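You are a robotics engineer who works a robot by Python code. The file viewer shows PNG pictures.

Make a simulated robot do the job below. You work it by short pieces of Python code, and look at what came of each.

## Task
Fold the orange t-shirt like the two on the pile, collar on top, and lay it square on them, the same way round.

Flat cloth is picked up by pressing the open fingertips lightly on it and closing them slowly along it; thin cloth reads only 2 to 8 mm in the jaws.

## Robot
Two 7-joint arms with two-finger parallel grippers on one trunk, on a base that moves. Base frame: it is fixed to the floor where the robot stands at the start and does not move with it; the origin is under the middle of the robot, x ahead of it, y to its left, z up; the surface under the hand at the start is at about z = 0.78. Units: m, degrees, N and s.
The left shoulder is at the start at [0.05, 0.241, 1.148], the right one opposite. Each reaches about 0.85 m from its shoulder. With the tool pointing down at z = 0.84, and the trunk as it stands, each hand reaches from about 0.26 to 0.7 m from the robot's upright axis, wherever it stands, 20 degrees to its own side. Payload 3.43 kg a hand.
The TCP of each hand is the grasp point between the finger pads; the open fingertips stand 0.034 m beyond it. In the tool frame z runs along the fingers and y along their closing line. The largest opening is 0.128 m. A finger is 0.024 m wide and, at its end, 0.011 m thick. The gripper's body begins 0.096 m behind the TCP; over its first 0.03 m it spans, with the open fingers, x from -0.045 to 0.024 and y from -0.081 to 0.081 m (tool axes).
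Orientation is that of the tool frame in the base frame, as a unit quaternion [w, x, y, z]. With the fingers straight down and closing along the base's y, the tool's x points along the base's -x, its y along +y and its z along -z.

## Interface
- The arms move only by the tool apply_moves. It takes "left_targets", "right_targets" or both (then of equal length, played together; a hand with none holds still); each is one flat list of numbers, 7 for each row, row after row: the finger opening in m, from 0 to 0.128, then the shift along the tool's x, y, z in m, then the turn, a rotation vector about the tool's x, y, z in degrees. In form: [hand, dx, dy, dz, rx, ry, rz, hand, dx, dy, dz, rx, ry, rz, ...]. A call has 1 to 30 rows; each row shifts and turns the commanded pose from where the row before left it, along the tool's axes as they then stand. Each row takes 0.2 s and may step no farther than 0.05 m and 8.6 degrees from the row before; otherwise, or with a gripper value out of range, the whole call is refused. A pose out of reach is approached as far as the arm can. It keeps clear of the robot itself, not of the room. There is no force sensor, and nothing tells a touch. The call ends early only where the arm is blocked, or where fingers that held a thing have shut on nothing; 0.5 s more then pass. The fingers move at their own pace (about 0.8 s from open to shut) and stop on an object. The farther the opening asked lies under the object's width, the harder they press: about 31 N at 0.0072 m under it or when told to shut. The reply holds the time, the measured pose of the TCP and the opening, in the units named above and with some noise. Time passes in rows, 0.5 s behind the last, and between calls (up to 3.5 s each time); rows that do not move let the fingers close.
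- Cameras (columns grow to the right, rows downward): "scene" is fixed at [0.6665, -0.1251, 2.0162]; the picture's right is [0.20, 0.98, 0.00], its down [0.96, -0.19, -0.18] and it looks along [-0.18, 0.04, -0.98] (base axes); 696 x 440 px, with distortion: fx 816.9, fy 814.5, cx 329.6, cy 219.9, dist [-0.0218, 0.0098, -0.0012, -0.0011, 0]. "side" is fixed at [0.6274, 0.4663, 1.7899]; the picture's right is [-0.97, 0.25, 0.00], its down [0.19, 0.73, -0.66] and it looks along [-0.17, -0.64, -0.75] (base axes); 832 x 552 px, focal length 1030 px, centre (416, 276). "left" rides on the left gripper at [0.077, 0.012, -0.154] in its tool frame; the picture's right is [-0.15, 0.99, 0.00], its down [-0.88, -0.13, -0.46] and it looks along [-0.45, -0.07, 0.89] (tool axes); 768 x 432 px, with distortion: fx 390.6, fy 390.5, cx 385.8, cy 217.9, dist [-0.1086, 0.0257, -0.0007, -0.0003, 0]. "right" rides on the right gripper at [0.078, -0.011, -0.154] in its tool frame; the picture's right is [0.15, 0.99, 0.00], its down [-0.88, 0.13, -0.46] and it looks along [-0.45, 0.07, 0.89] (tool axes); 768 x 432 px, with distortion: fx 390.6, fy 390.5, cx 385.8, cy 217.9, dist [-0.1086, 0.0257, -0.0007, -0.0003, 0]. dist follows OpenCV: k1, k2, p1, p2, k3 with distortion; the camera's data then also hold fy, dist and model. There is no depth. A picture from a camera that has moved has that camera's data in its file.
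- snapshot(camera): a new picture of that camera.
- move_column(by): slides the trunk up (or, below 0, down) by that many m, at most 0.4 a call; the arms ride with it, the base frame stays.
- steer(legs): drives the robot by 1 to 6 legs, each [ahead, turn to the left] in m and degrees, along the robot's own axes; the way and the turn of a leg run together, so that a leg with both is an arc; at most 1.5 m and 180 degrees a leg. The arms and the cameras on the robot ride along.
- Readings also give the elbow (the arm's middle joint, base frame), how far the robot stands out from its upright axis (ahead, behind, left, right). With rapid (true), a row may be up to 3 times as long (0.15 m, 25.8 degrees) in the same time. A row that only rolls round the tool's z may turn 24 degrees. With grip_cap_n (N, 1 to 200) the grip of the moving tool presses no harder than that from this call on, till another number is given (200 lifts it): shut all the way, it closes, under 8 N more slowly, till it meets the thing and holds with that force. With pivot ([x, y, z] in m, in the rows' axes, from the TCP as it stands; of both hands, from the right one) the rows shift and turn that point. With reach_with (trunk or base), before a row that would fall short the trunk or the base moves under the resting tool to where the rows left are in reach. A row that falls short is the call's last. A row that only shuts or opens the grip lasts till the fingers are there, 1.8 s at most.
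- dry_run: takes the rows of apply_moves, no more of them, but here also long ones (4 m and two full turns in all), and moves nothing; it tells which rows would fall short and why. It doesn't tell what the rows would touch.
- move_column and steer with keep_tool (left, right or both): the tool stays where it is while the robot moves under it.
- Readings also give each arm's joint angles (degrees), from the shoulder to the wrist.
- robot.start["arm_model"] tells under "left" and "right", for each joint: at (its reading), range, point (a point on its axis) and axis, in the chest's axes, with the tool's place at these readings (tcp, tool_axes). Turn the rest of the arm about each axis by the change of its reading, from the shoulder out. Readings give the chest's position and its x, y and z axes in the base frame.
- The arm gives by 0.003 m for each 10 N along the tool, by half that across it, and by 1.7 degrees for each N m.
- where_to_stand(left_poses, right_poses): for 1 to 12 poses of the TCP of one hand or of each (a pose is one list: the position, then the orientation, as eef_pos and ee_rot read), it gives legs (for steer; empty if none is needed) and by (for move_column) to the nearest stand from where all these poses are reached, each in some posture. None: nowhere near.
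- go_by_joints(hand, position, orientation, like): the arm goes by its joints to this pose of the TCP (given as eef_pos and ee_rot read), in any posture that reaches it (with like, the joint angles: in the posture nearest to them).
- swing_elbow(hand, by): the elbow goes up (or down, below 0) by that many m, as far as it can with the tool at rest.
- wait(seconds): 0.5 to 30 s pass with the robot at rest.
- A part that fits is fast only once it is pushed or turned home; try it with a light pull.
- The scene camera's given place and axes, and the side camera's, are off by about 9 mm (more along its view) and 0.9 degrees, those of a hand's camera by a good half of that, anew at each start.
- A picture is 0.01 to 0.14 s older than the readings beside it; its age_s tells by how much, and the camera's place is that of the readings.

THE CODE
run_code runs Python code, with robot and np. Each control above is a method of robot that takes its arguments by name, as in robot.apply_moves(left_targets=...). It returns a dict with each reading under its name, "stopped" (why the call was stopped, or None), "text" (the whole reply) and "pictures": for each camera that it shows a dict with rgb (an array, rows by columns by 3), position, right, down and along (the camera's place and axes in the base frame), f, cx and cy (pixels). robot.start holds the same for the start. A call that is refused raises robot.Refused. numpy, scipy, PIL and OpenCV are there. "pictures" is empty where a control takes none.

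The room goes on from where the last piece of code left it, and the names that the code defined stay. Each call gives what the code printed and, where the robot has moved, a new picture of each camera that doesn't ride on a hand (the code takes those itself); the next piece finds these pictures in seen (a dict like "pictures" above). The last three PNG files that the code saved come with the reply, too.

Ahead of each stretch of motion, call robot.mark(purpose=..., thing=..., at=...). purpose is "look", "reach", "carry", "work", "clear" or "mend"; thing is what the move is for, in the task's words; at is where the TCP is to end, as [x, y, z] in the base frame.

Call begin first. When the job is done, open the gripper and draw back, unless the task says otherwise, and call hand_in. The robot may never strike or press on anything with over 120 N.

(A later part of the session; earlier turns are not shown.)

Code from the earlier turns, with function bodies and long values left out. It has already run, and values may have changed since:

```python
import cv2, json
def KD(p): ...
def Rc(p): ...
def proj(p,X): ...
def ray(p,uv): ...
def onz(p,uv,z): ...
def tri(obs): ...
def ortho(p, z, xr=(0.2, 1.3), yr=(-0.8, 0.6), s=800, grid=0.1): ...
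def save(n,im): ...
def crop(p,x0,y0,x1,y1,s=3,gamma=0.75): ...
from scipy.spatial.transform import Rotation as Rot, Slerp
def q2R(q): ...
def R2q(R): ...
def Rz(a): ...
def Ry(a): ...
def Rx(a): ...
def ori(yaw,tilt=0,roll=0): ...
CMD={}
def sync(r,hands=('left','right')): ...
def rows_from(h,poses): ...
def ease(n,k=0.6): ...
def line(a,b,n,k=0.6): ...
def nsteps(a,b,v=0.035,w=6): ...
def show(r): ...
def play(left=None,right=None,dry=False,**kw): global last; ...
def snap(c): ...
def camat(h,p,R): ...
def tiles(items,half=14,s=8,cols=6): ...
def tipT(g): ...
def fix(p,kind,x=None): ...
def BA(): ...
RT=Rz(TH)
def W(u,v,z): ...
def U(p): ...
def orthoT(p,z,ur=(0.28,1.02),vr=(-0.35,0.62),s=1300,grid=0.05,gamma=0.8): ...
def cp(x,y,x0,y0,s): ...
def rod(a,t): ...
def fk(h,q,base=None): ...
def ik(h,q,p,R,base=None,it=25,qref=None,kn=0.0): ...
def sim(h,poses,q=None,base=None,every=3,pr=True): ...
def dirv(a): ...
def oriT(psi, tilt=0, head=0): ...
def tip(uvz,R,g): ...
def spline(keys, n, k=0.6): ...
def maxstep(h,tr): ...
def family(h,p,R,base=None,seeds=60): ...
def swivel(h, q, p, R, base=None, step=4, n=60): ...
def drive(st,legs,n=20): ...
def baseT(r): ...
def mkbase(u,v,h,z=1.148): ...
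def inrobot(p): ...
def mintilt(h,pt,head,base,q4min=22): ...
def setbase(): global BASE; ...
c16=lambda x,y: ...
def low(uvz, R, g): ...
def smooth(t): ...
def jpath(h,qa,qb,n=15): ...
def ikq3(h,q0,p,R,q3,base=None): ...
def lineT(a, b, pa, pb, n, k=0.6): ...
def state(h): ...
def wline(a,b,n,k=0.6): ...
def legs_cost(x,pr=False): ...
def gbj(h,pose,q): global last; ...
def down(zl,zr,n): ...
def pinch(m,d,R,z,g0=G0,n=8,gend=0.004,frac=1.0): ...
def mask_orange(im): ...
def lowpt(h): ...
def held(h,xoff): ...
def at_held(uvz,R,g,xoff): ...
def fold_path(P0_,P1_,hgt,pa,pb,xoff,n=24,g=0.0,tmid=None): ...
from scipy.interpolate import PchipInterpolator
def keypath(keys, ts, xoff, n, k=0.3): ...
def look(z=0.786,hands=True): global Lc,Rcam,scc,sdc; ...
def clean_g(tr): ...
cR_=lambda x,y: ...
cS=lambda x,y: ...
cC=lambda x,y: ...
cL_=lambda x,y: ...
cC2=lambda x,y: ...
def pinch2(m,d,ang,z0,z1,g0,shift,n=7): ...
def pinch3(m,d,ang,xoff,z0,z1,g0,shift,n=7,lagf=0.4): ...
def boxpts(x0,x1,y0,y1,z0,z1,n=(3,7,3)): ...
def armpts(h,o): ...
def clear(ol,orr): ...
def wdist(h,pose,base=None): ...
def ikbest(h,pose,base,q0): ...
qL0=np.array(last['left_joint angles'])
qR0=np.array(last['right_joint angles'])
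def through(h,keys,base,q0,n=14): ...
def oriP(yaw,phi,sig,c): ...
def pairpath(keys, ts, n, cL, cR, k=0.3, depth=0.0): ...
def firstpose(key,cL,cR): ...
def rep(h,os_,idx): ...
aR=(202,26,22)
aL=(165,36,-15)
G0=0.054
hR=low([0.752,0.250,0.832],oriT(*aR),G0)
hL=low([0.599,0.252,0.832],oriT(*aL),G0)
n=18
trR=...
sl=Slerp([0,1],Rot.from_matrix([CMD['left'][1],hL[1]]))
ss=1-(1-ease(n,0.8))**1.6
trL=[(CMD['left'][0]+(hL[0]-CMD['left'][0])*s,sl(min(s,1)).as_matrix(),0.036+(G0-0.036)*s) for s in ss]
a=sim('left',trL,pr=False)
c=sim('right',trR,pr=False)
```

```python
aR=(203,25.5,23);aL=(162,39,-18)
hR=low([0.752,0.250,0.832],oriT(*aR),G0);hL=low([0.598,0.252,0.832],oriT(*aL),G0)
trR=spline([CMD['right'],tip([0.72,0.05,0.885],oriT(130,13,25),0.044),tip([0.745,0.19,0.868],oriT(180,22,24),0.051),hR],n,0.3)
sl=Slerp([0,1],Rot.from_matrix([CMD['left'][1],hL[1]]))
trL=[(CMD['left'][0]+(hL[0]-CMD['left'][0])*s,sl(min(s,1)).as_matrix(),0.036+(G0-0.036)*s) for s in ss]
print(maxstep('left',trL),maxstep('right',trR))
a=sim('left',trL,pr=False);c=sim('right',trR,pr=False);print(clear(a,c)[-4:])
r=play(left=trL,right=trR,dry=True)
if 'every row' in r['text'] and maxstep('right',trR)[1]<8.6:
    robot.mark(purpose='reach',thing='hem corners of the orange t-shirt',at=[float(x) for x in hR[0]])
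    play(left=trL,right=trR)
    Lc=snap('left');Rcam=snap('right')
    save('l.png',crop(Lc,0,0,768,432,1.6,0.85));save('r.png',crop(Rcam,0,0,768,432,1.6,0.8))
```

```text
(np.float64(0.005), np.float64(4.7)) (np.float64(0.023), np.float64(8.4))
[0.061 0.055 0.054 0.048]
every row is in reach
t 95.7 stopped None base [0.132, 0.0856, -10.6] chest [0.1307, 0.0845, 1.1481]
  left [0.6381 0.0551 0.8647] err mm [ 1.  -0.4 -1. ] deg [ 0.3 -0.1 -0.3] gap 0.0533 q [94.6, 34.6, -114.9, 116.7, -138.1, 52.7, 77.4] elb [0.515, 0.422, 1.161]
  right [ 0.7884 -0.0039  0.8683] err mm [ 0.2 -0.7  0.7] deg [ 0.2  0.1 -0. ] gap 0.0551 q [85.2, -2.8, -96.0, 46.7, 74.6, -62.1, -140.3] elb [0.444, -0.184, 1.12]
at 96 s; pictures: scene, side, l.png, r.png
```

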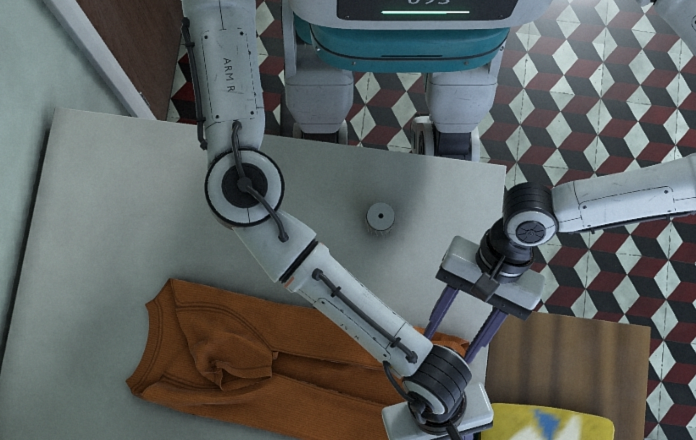

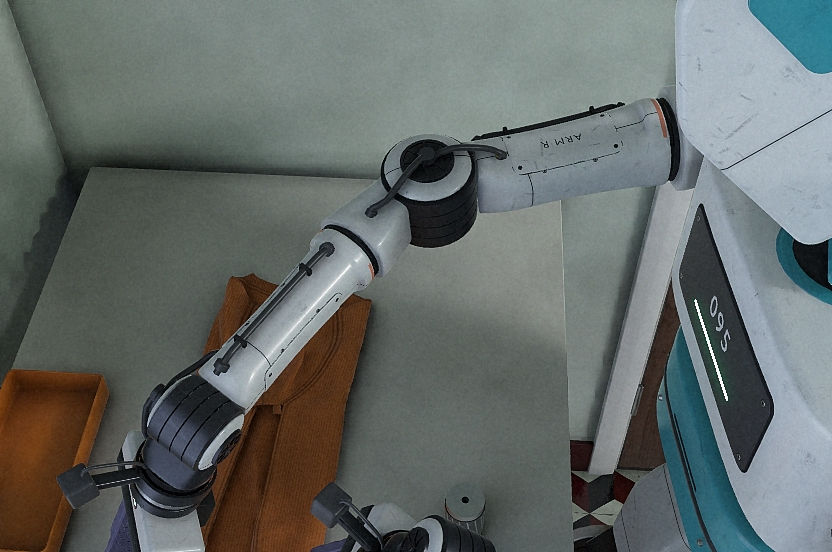

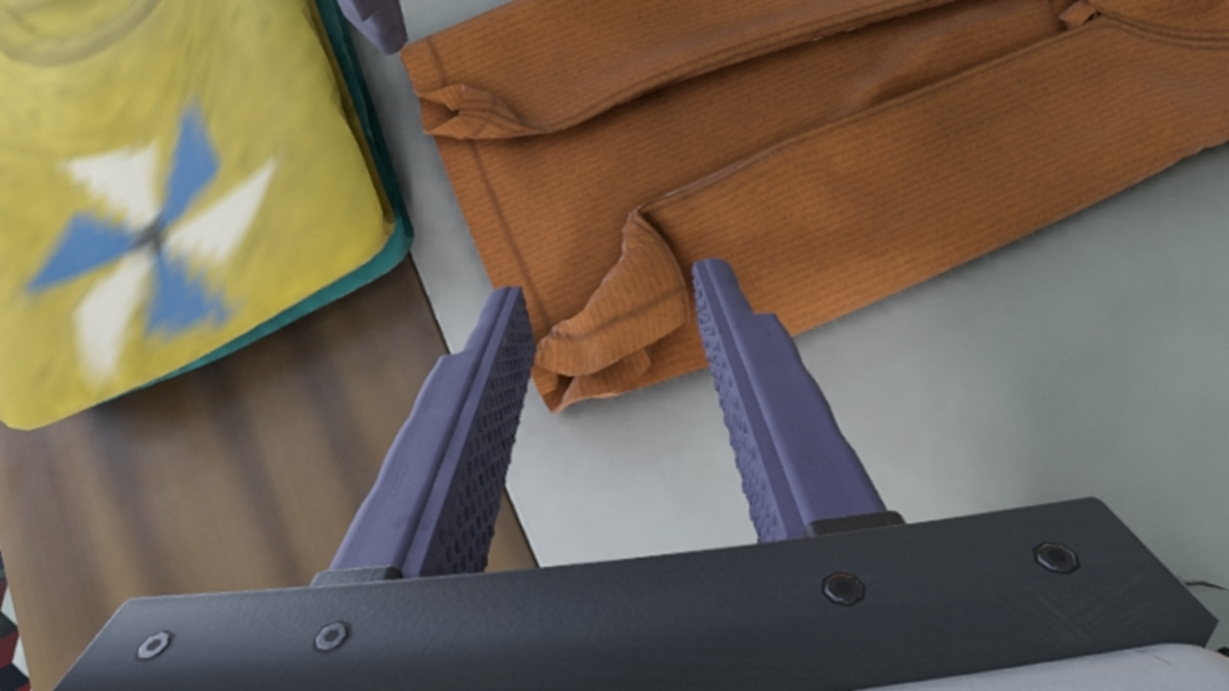

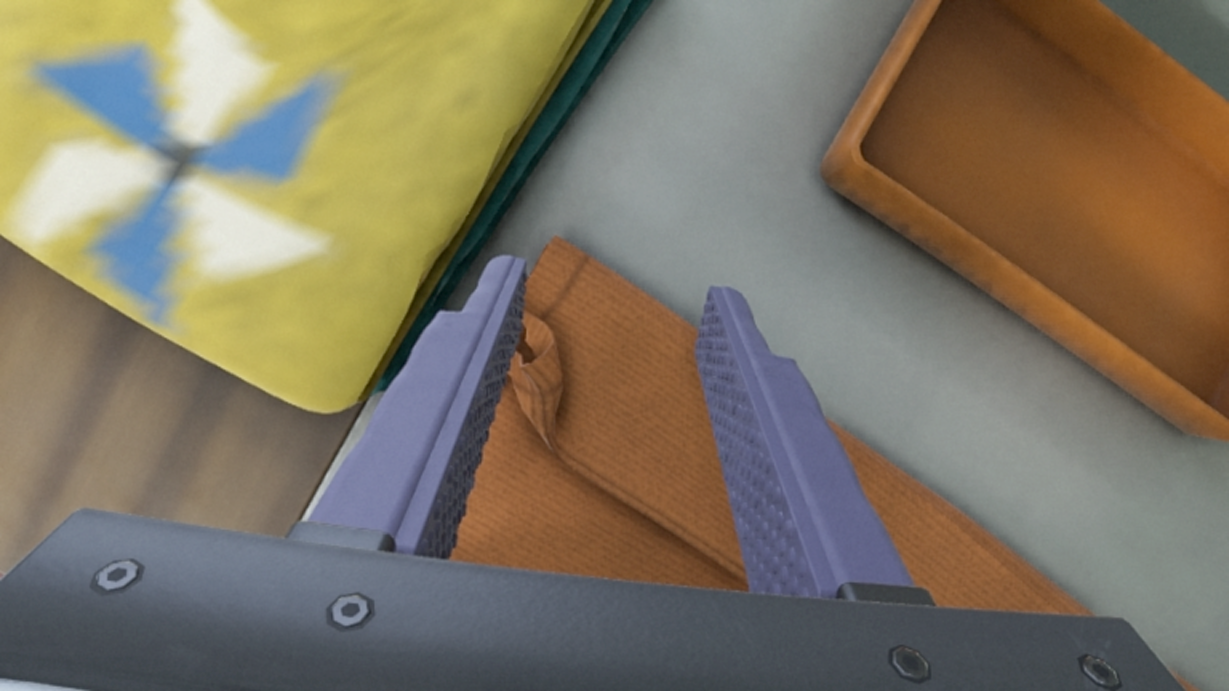

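```python
def drawfp(im,pose,ur,vr,s,col=(0,255,0)):
    p,R,g=pose
    for sg in (-1,1):
        P4=np.array([U(p+0.034*R[:,2]+x*R[:,0]+sg*y*R[:,1]) for x,y in [(-0.012,g/2),(0.012,g/2),(0.012,g/2+0.011),(-0.012,g/2+0.011)]])
        pts=np.c_[(vr[1]-P4[:,1])*s,(ur[1]-P4[:,0])*s].astype(np.int32);cv2.polylines(im,[pts],True,col,1)
    return im
pR=low([0.753,0.251,0.784],oriT(*aR),G0);pL=low([0.598,0.252,0.784],oriT(*aL),G0)
ur=(0.55,0.81);vr=(0.17,0.34);s=3400
ims=[]
for pic,k in ((Lc,'left'),(Rcam,'right')):
    im=orthoT(fix(pic,k),0.787,ur=ur,vr=vr,s=s,grid=0.02);drawfp(im,pR,ur,vr,s);drawfp(im,pL,ur,vr,s);ims.append(im)
save('a.png',np.hstack(ims))
Lh1,Rh1=Lc,Rcam
# far corner by both cameras
print(U(tri([(fix(Lc,'left'),(401/1.6,50/1.6)),(fix(Rcam,'right'),(553/1.6,236/1.6))])[0]),tri([(fix(Lc,'left'),(401/1.6,50/1.6)),(fix(Rcam,'right'),(553/1.6,236/1.6))])[1])
print(U(tri([(fix(Lc,'left'),(548/1.6,131/1.6)),(fix(Rcam,'right'),(553/1.6,447/1.6))])[0]))
```

```text
[0.77668948 0.28365941 0.79501416] [array([-1.6,  0.7]), array([1.9, 1.1])]
[0.70626191 0.24063061 0.78978152]
at 96 s; pictures: a.png
```

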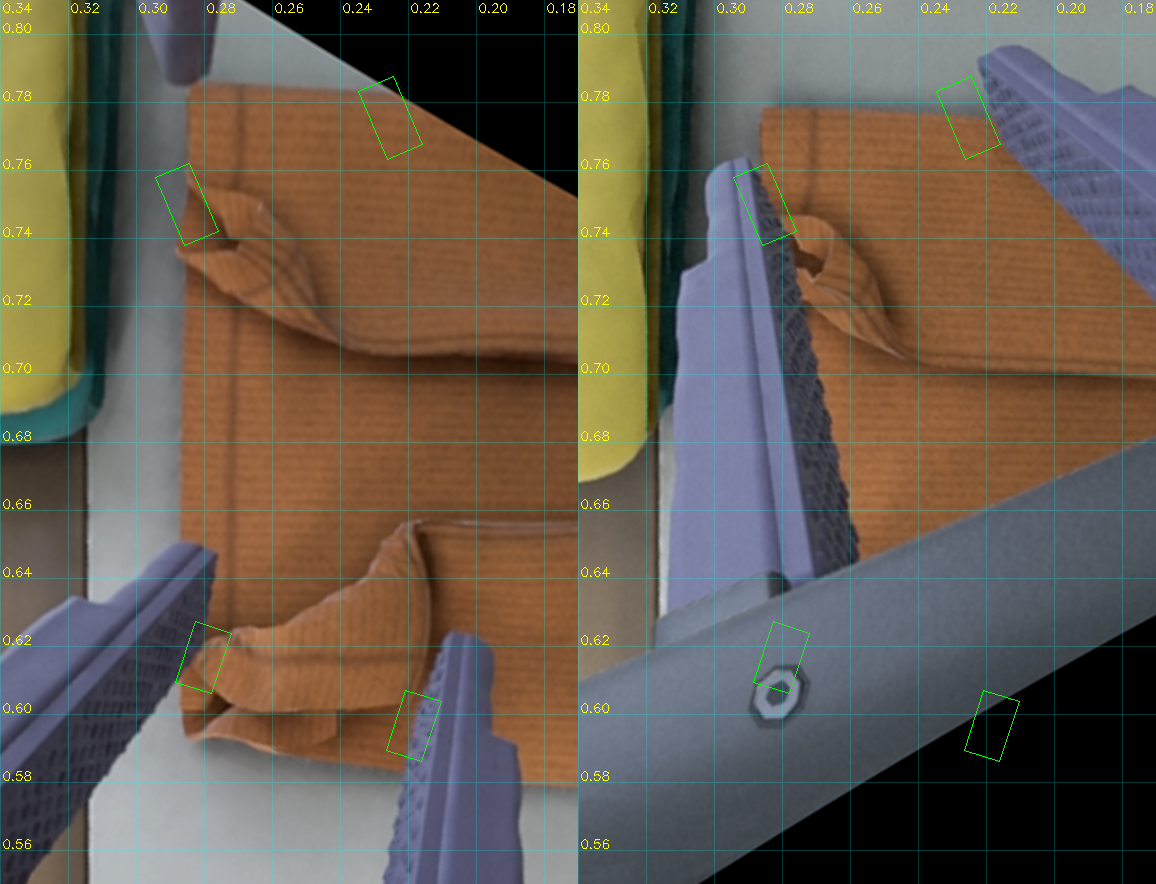

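```python
mR=np.array([0.755,0.248,0.0]);mL=np.array([0.598,0.250,0.0])
pR=low(mR+[0,0,0.7845],oriT(*aR),G0);pL=low(mL+[0,0,0.7845],oriT(*aL),G0)
trR=line(CMD['right'],pR,5,0.9);trL=line(CMD['left'],pL,5,0.9)
r=play(left=trL,right=trR,dry=True)
if 'every row' in r['text']:
    play(left=trL,right=trR)
    Lc=snap('left');Rcam=snap('right')
    save('l.png',crop(Lc,0,0,768,432,1.6,0.85));save('r.png',crop(Rcam,0,0,768,432,1.6,0.8))
print(oriT(*aR)[2,0],oriT(*aL)[2,0])
```

```text
every row is in reach
t 97.4 stopped None base [0.132, 0.0856, -10.6] chest [0.1303, 0.0846, 1.1484]
  left [0.6375 0.0534 0.8183] err mm [ 1.  -0.2  0.1] deg [-0.  -0.5  0.3] gap 0.0536 q [87.8, 32.9, -116.5, 113.1, -147.1, 51.3, 81.7] elb [0.517, 0.413, 1.129]
  right [ 0.7905 -0.006   0.8213] err mm [0.1 0.1 1.2] deg [-0.  -0.3 -0.1] gap 0.054 q [81.0, -4.6, -99.2, 42.1, 73.9, -56.6, -141.0] elb [0.442, -0.173, 1.097]
0.4305110968082951 0.6293203910498375
at 97 s; pictures: scene, side, l.png, r.png
```

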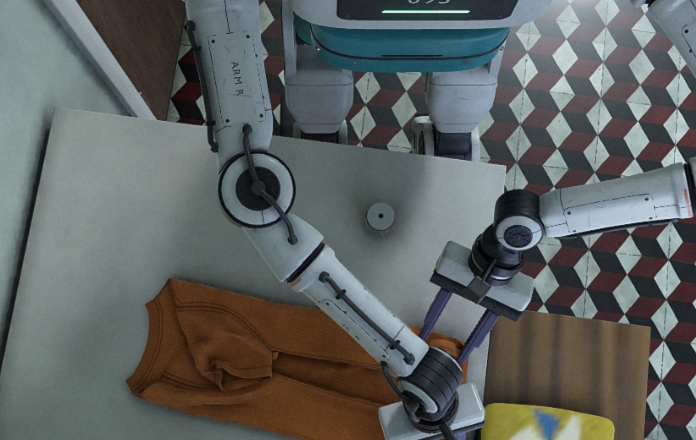

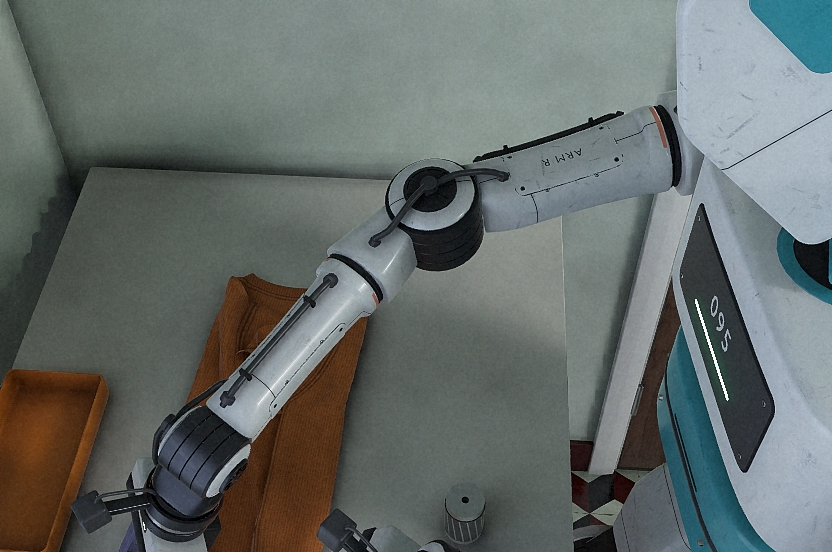

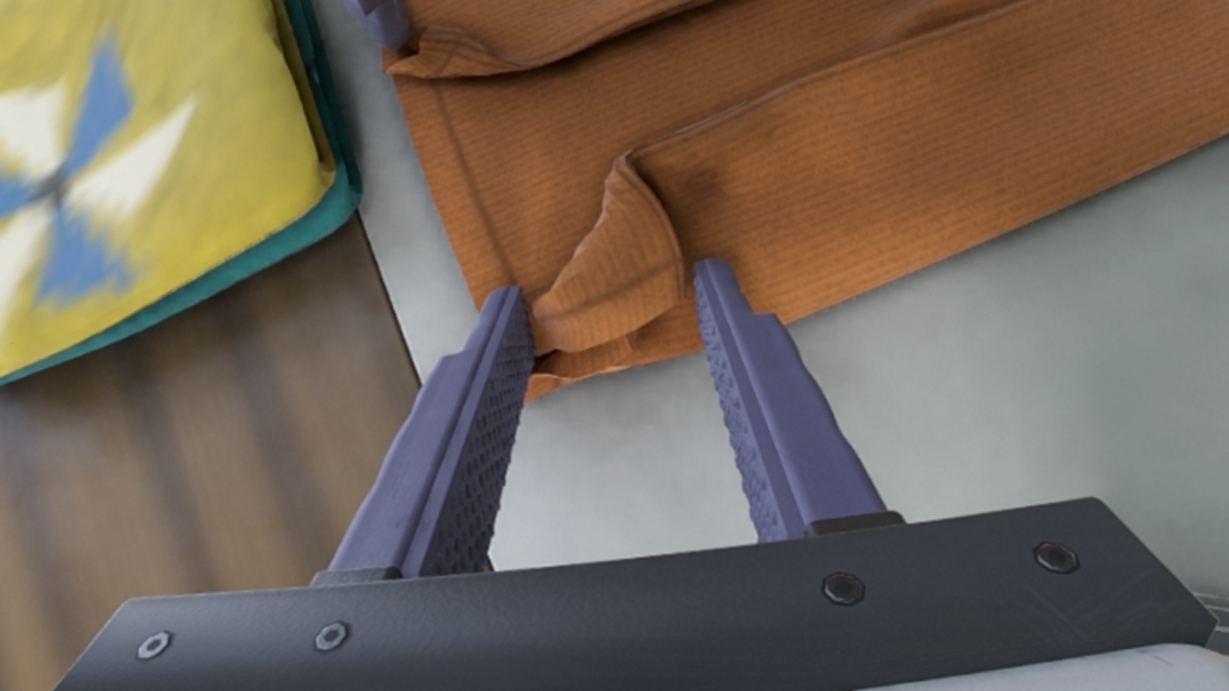

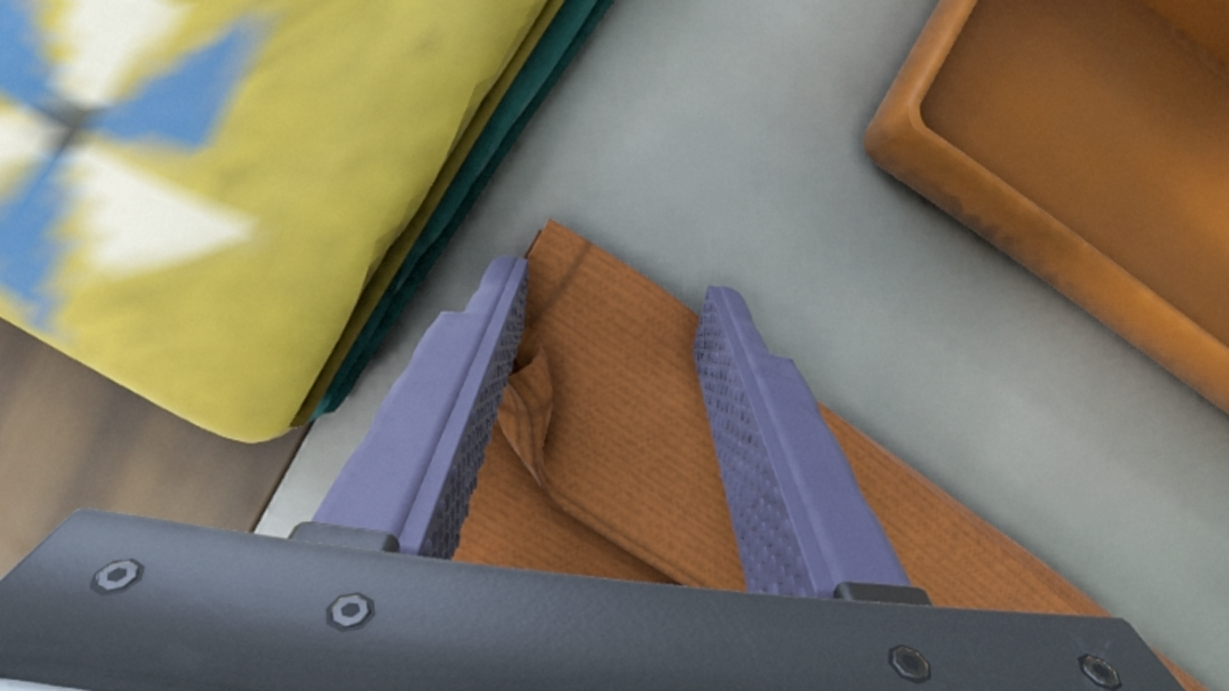

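```python
XO=-0.0115
dR=-dirv(aR[0]-90);dL=-dirv(aL[0]-90);print(dR,dL)
trR=[low(mR+[0,0,0.7826],oriT(*aR),G0)]+pinch3(mR,dR,aR,XO,0.7824,0.7832,G0,0.023,n=9)
trL=[low(mL+[0,0,0.7822],oriT(*aL),G0)]+pinch3(mL,dL,aL,XO,0.7820,0.7828,G0,0.023,n=9)
r=play(left=trL,right=trR,dry=True)
if 'every row' in r['text'] and dR[1]<0 and dL[1]<0:
    play(left=trL,right=trR)
    Lc=snap('left');Rcam=snap('right')
    save('l.png',crop(Lc,0,0,768,432,1.6,0.85));save('r.png',crop(Rcam,0,0,768,432,1.6,0.8))
```

```text
[ 0.39073113 -0.92050485 -0.        ] [-0.30901699 -0.95105652 -0.        ]
every row is in reach
t 99.9 stopped None base [0.132, 0.0856, -10.6] chest [0.1302, 0.0847, 1.1483]
  left [0.6254 0.0345 0.8182] err mm [ 2.6 -0.7  1.7] deg [-0.  -0.7  0.3] gap 0.007 q [86.3, 29.6, -114.9, 113.2, -148.0, 54.9, 83.6] elb [0.522, 0.396, 1.122]
  right [ 0.7908 -0.0278  0.8207] err mm [-1.4  1.2  1.9] deg [0.2 0.1 0.1] gap 0.0078 q [81.0, -1.3, -98.4, 44.4, 74.2, -56.5, -142.6] elb [0.44, -0.192, 1.097]
at 100 s; pictures: scene, side, l.png, r.png
```

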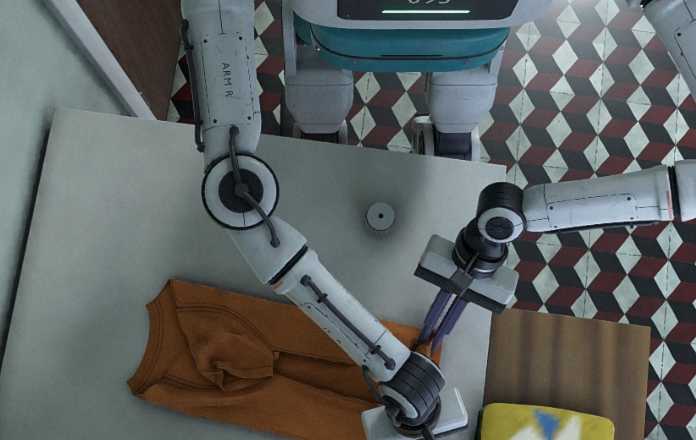

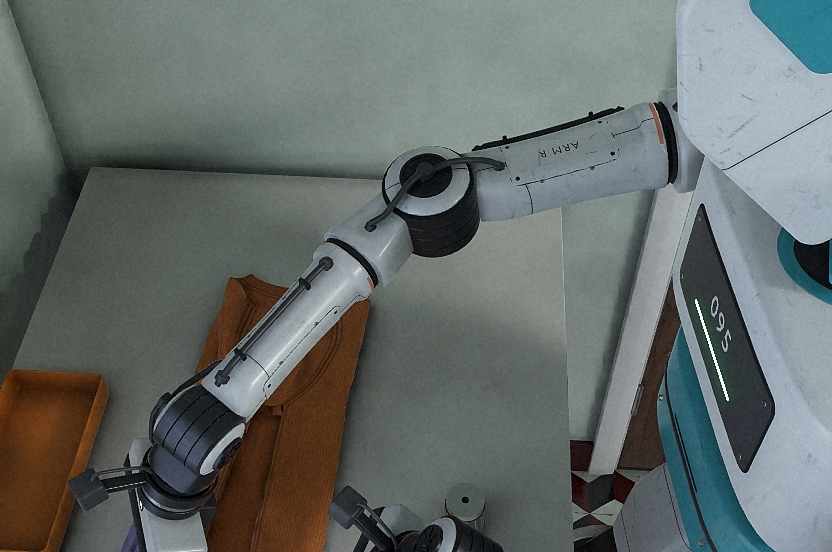

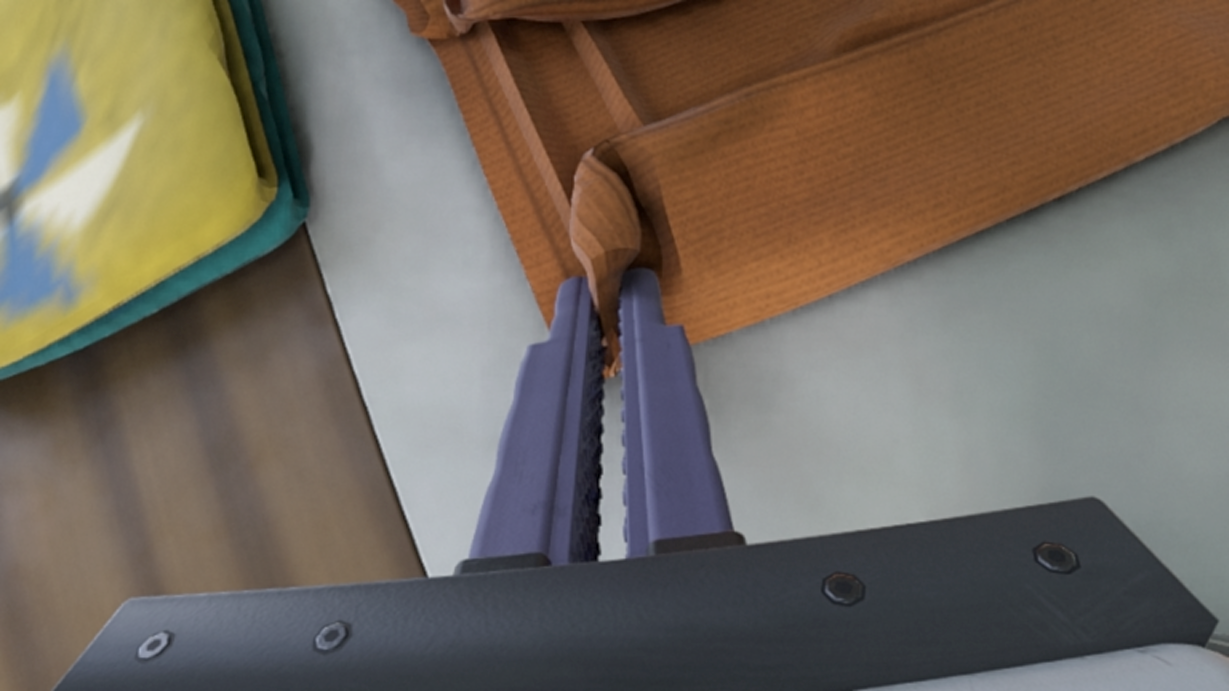

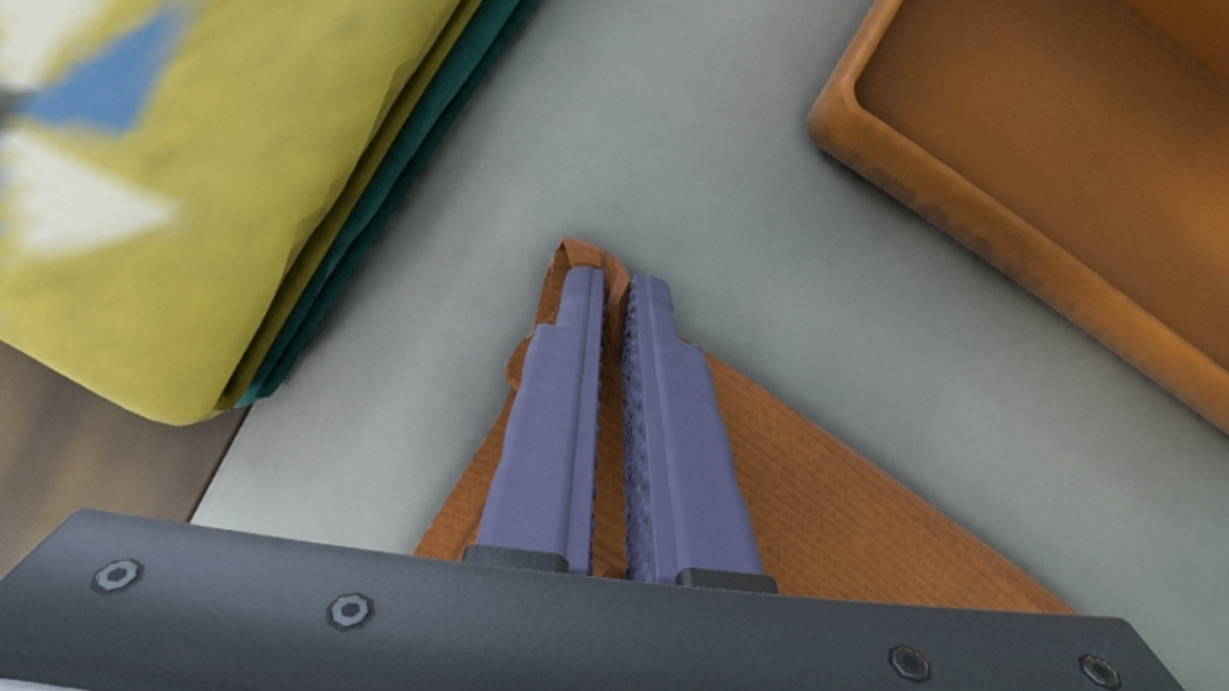

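```python
h0R=held('right',XO);h0L=held('left',XO);print(h0R,h0L)
kR=[[*h0R,*aR,0],[0.759,0.224,0.83,202,25,22,0],[0.756,0.216,0.878,200,24,20,0],[0.754,0.198,0.915,198,22,18,0]]
kL=[[*h0L,*aL,0],[0.594,0.226,0.83,163,38.5,-17,0],[0.594,0.221,0.878,164,37.5,-16,0],[0.592,0.205,0.915,165,36,-15,0]]
ts=[0,0.33,0.67,1]
trR=keypath(kR,ts,XO,9,0.5);trL=keypath(kL,ts,XO,9,0.5)
a=sim('left',trL,pr=False);c=sim('right',trR,pr=False);print(clear(a,c),maxstep('left',trL),maxstep('right',trR))
r=play(left=trL,right=trR,dry=True)
if 'every row' in r['text']:
    robot.mark(purpose='work',thing='fold the hem half of the orange t-shirt over to the collar',at=[float(x) for x in W(0.735,-0.07,0.845)])
    play(left=trL,right=trR)
    kw2=dict(ur=(0.50,0.86),vr=(-0.26,0.36),s=1700,grid=0.02);look(0.783)
```

```text
[0.76398682 0.22682839 0.7832    ] [0.59089261 0.2281257  0.7828    ]
[0.063 0.06  0.057 0.055 0.053 0.052 0.051 0.05  0.05 ] (np.float64(0.021), np.float64(0.6)) (np.float64(0.021), np.float64(1.0))
every row is in reach
t 106.5 stopped None base [0.132, 0.0856, -10.6] chest [0.1307, 0.0845, 1.1465]
  left [0.6185 0.0107 0.9486] err mm [ 0.9 -0.7 -0.7] deg [ 0.2 -0.1  0.2] gap 0.0067 q [103.6, 26.2, -105.7, 115.7, -119.0, 63.9, 76.7] elb [0.521, 0.379, 1.209]
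  right [ 0.7755 -0.0535  0.9511] err mm [-0.2 -0.7  0.3] deg [ 0.  -0.  -0.1] gap 0.0078 q [94.6, 4.4, -94.3, 53.5, 81.7, -72.7, -138.8] elb [0.439, -0.223, 1.17]
at 107 s; pictures: scene, side, o1.png, l.png, r.png
```

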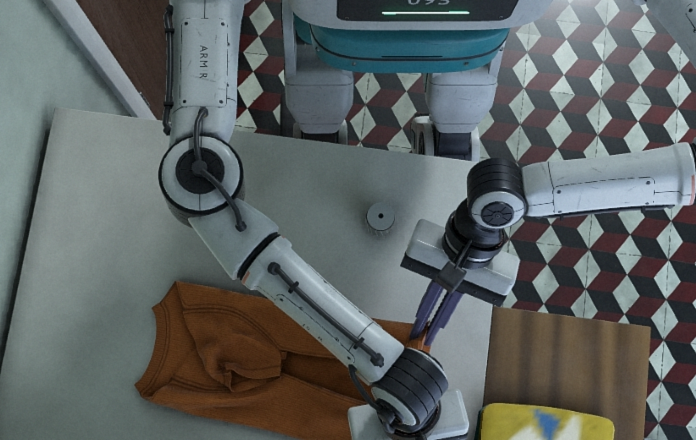

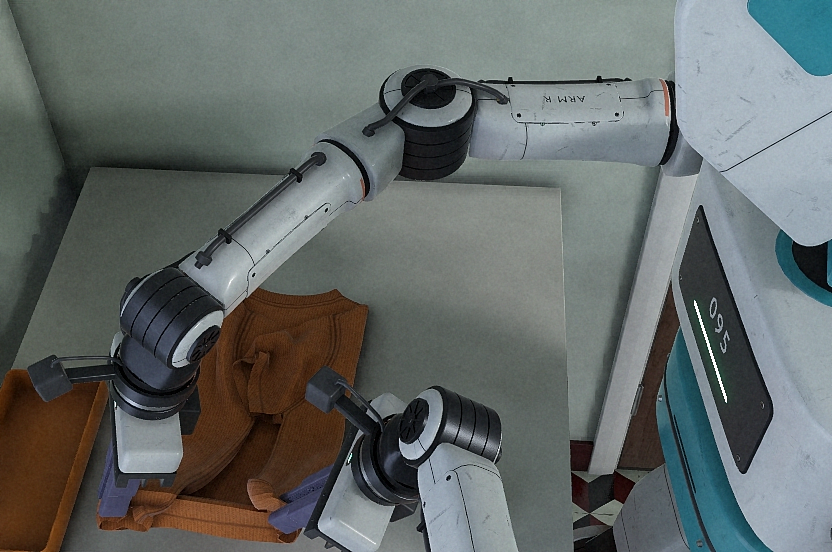

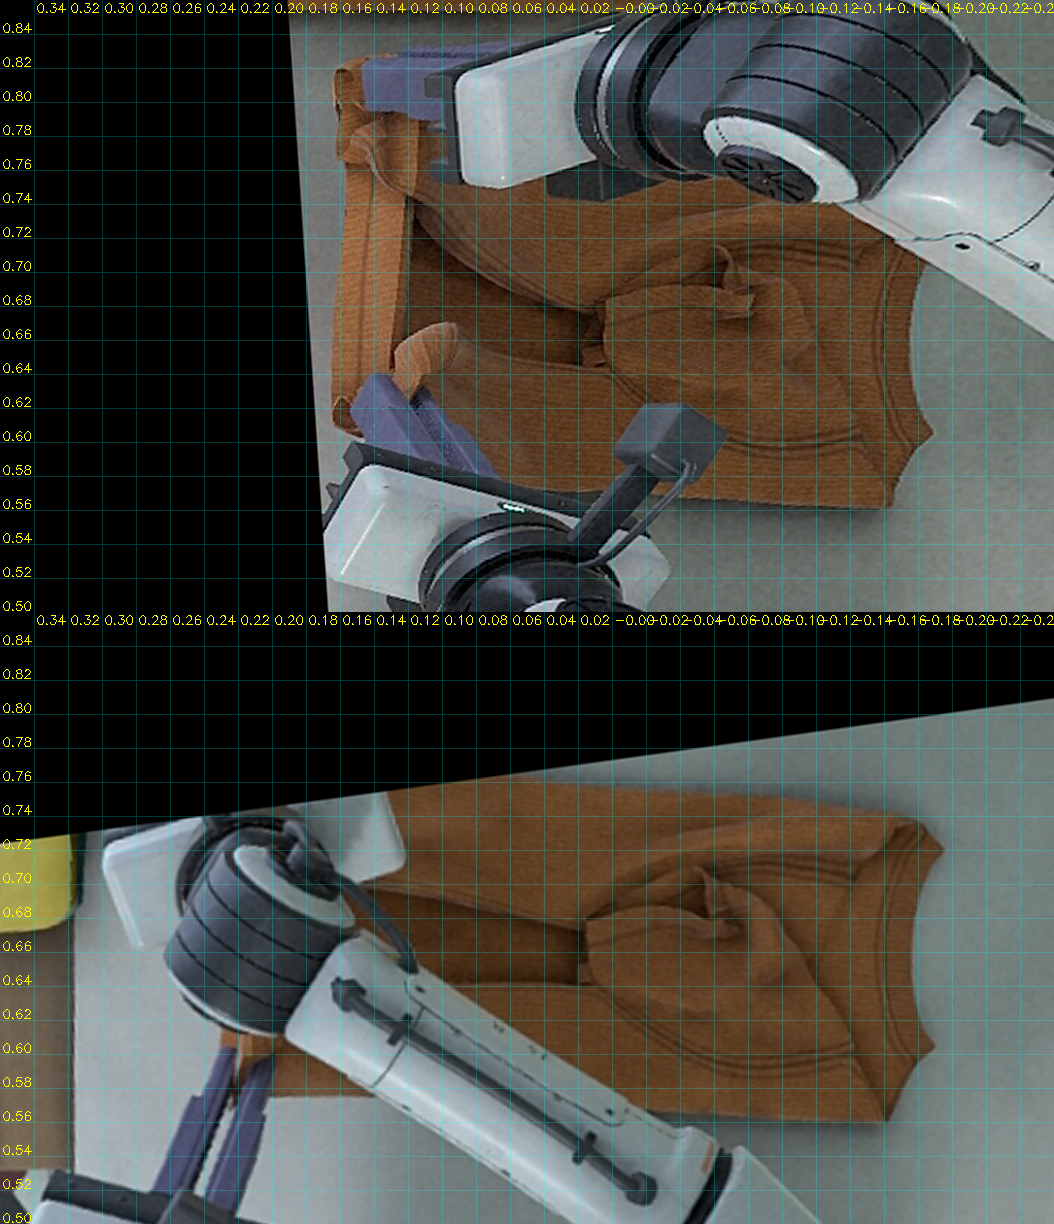

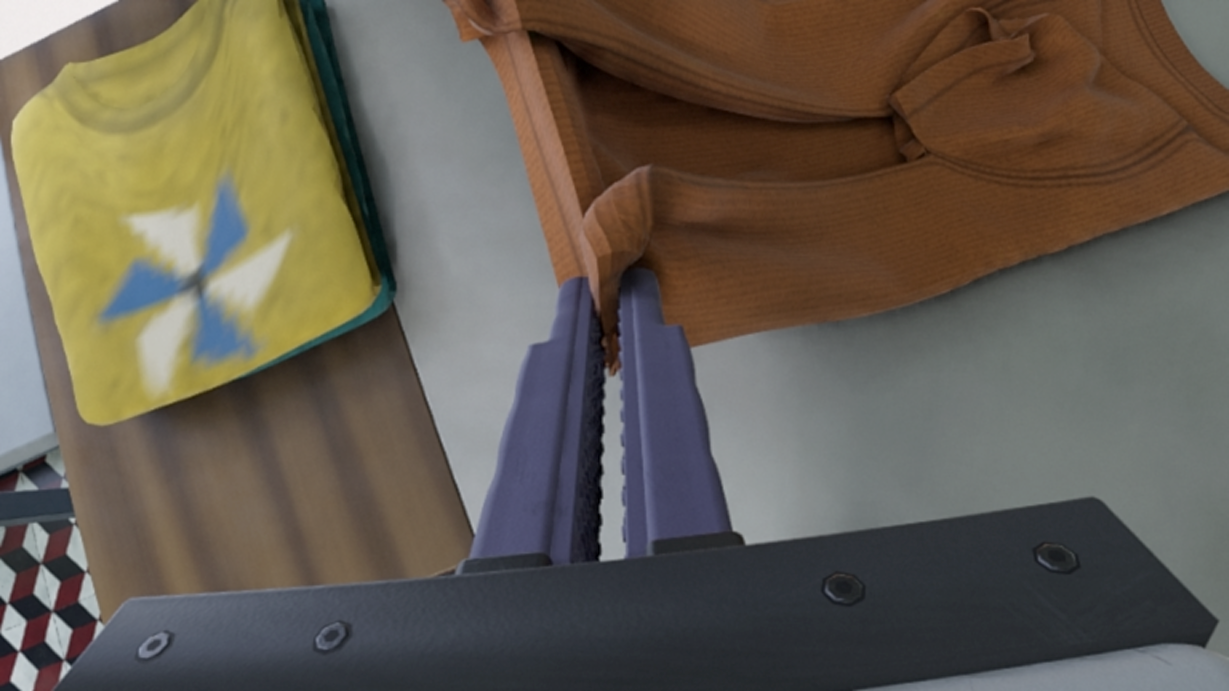

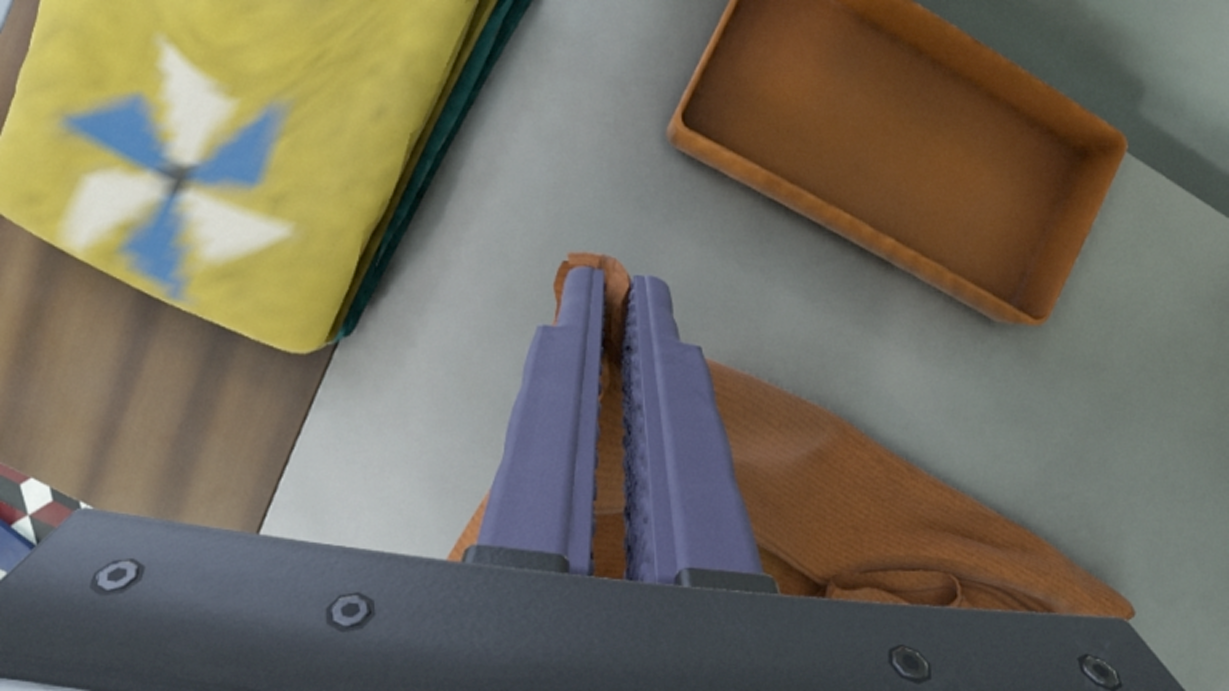

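```python
h0R=held('right',XO);h0L=held('left',XO)
kR=[[*h0R,198,22,18,0],[0.754,0.188,0.950,197,20,17,0],[0.752,0.135,0.962,195,17,17,0],[0.749,0.065,0.950,193,14,20,0],[0.744,-0.005,0.893,191,11,30,0],[0.740,-0.065,0.840,190,10,40,0]]
kL=[[*h0L,165,36,-15,0],[0.591,0.195,0.950,165,35,-15,0],[0.588,0.143,0.962,165,34,-16,0],[0.584,0.075,0.950,165,33,-19,0],[0.579,0.005,0.893,165,33,-27,0],[0.574,-0.055,0.840,165,34,-36,0]]
ts=[0,0.13,0.29,0.49,0.76,1]
trR=keypath(kR,ts,XO,20,0.4);trL=keypath(kL,ts,XO,20,0.4)
fin=[at_held([0.571,-0.092,0.812],oriT(165,37,-43),0,XO)]
a=sim('left',trL+fin,pr=False);c=sim('right',trR,pr=False);rep('left',a,[4,9,14,17,19,20]);rep('right',c,[4,9,14,19]);print(clear(a,c),maxstep('left',trL),maxstep('right',trR))
r=play(left=trL+fin,right=trR+trR[-1:],dry=True)
```

```text
l 4 tip [0.599 0.171 0.965] q [ 108.   21. -101.  112. -110.   67.   75.] elb [0.38 0.5  1.24] wr [0.45 0.21 1.19] 
  l 9 tip [0.593 0.07  0.955] q [ 106.    4.  -99.  100. -108.   68.   79.] elb [0.41 0.41 1.23] wr [0.45 0.12 1.18] 
  l 14 tip [ 0.588 -0.005  0.892] q [  98.   -7. -102.   90. -114.   62.   83.] elb [0.42 0.36 1.18] wr [0.46 0.06 1.12] 
  l 17 tip [ 0.585 -0.04   0.862] q [  93.  -11. -104.   84. -117.   58.   84.] elb [0.42 0.33 1.16] wr [0.46 0.04 1.09] 
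  l 19 tip [ 0.584 -0.057  0.846] q [  91.  -13. -105.   81. -118.   56.   84.] elb [0.42 0.32 1.15] wr [0.46 0.03 1.07] 
  l 20 tip [ 0.581 -0.094  0.818] q [  85.  -17. -107.   75. -123.   49.   85.] elb [0.41 0.3  1.12] wr [0.46 0.02 1.03] 
  r 4 tip [0.764 0.169 0.962] q [  98.    6.  -92.   51.   86.  -80. -142.] elb [ 0.49 -0.08  1.19] wr [0.68 0.14 1.22] 
  r 9 tip [0.76  0.064 0.952] q [  98.   22.  -91.   61.   89.  -83. -145.] elb [ 0.48 -0.17  1.19] wr [0.7  0.04 1.21] 
  r 14 tip [ 0.755 -0.011  0.888] q [  92.   32.  -92.   65.   90.  -79. -150.] elb [ 0.47 -0.22  1.16] wr [ 0.71 -0.04  1.15] 
  r 19 tip [ 0.751 -0.063  0.842] q [  87.   38.  -92.   65.   91.  -75. -155.] elb [ 0.46 -0.25  1.13] wr [ 0.72 -0.09  1.11] 
[0.049 0.048 0.048 0.048 0.049 0.05  0.052 0.054 0.056 0.058 0.061 0.064
 0.068 0.071 0.073 0.076 0.078 0.08  0.082 0.084] (np.float64(0.021), np.float64(1.1)) (np.float64(0.022), np.float64(1.3))
every row is in reach
at 107 s; pictures: scene, side
```

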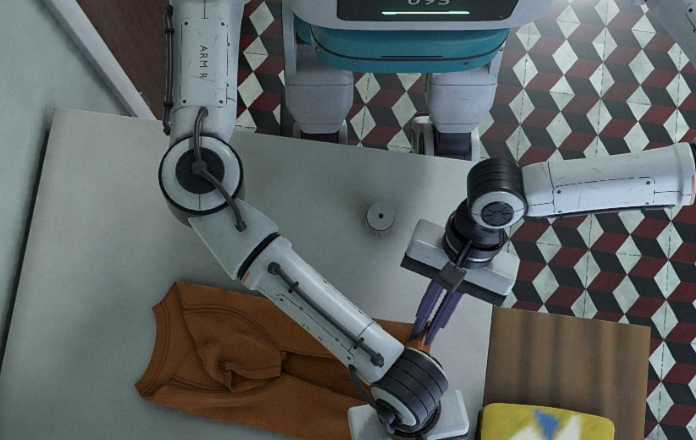

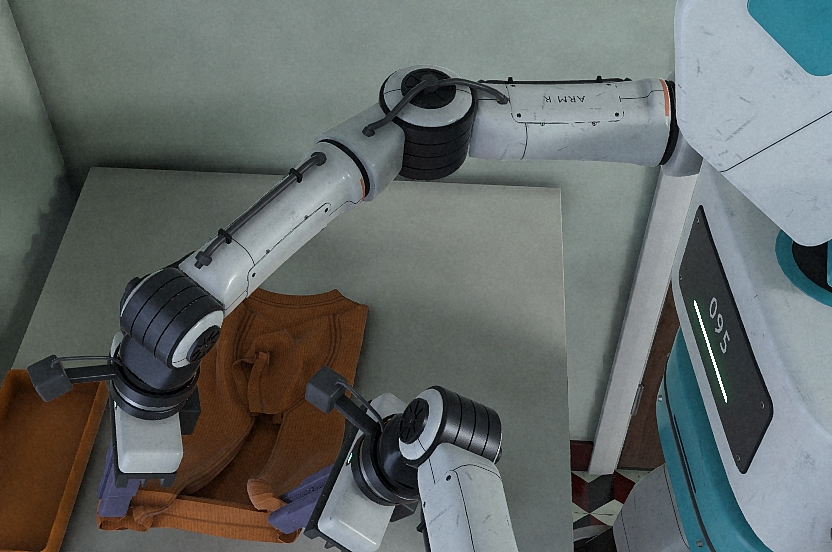

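```python
kL=[[*h0L,165,36,-15,0],[0.591,0.195,0.950,165,35,-15,0],[0.588,0.143,0.962,165,34,-16,0],[0.584,0.075,0.950,165,33,-17,0],[0.579,0.005,0.893,165,32,-22,0],[0.574,-0.055,0.840,165,32,-28,0]]
trL=keypath(kL,ts,XO,20,0.4)
r=play(left=trL,right=trR,dry=True)
if 'every row' in r['text']:
    play(left=trL,right=trR)
    kw2=dict(ur=(0.50,0.82),vr=(-0.24,0.24),s=2000,grid=0.02);look(0.786)
```

```text
every row is in reach
t 111.2 stopped None base [0.132, 0.0856, -10.6] chest [0.1308, 0.0845, 1.1483]
  left [ 0.524  -0.228   0.8729] err mm [ 1.5 -0.8 -1.9] deg [ 0.2 -0.1  0.2] gap 0.0067 q [91.3, -17.7, -105.5, 76.6, -116.0, 60.4, 82.6] elb [0.488, 0.149, 1.15]
  right [ 0.6856 -0.3025  0.8762] err mm [-0.7 -0.9  1. ] deg [-0.1  0.1  0.1] gap 0.0074 q [86.7, 38.0, -91.7, 64.7, 90.1, -75.7, -155.5] elb [0.355, -0.381, 1.133]
at 111 s; pictures: scene, side, o1.png, l.png, r.png
```

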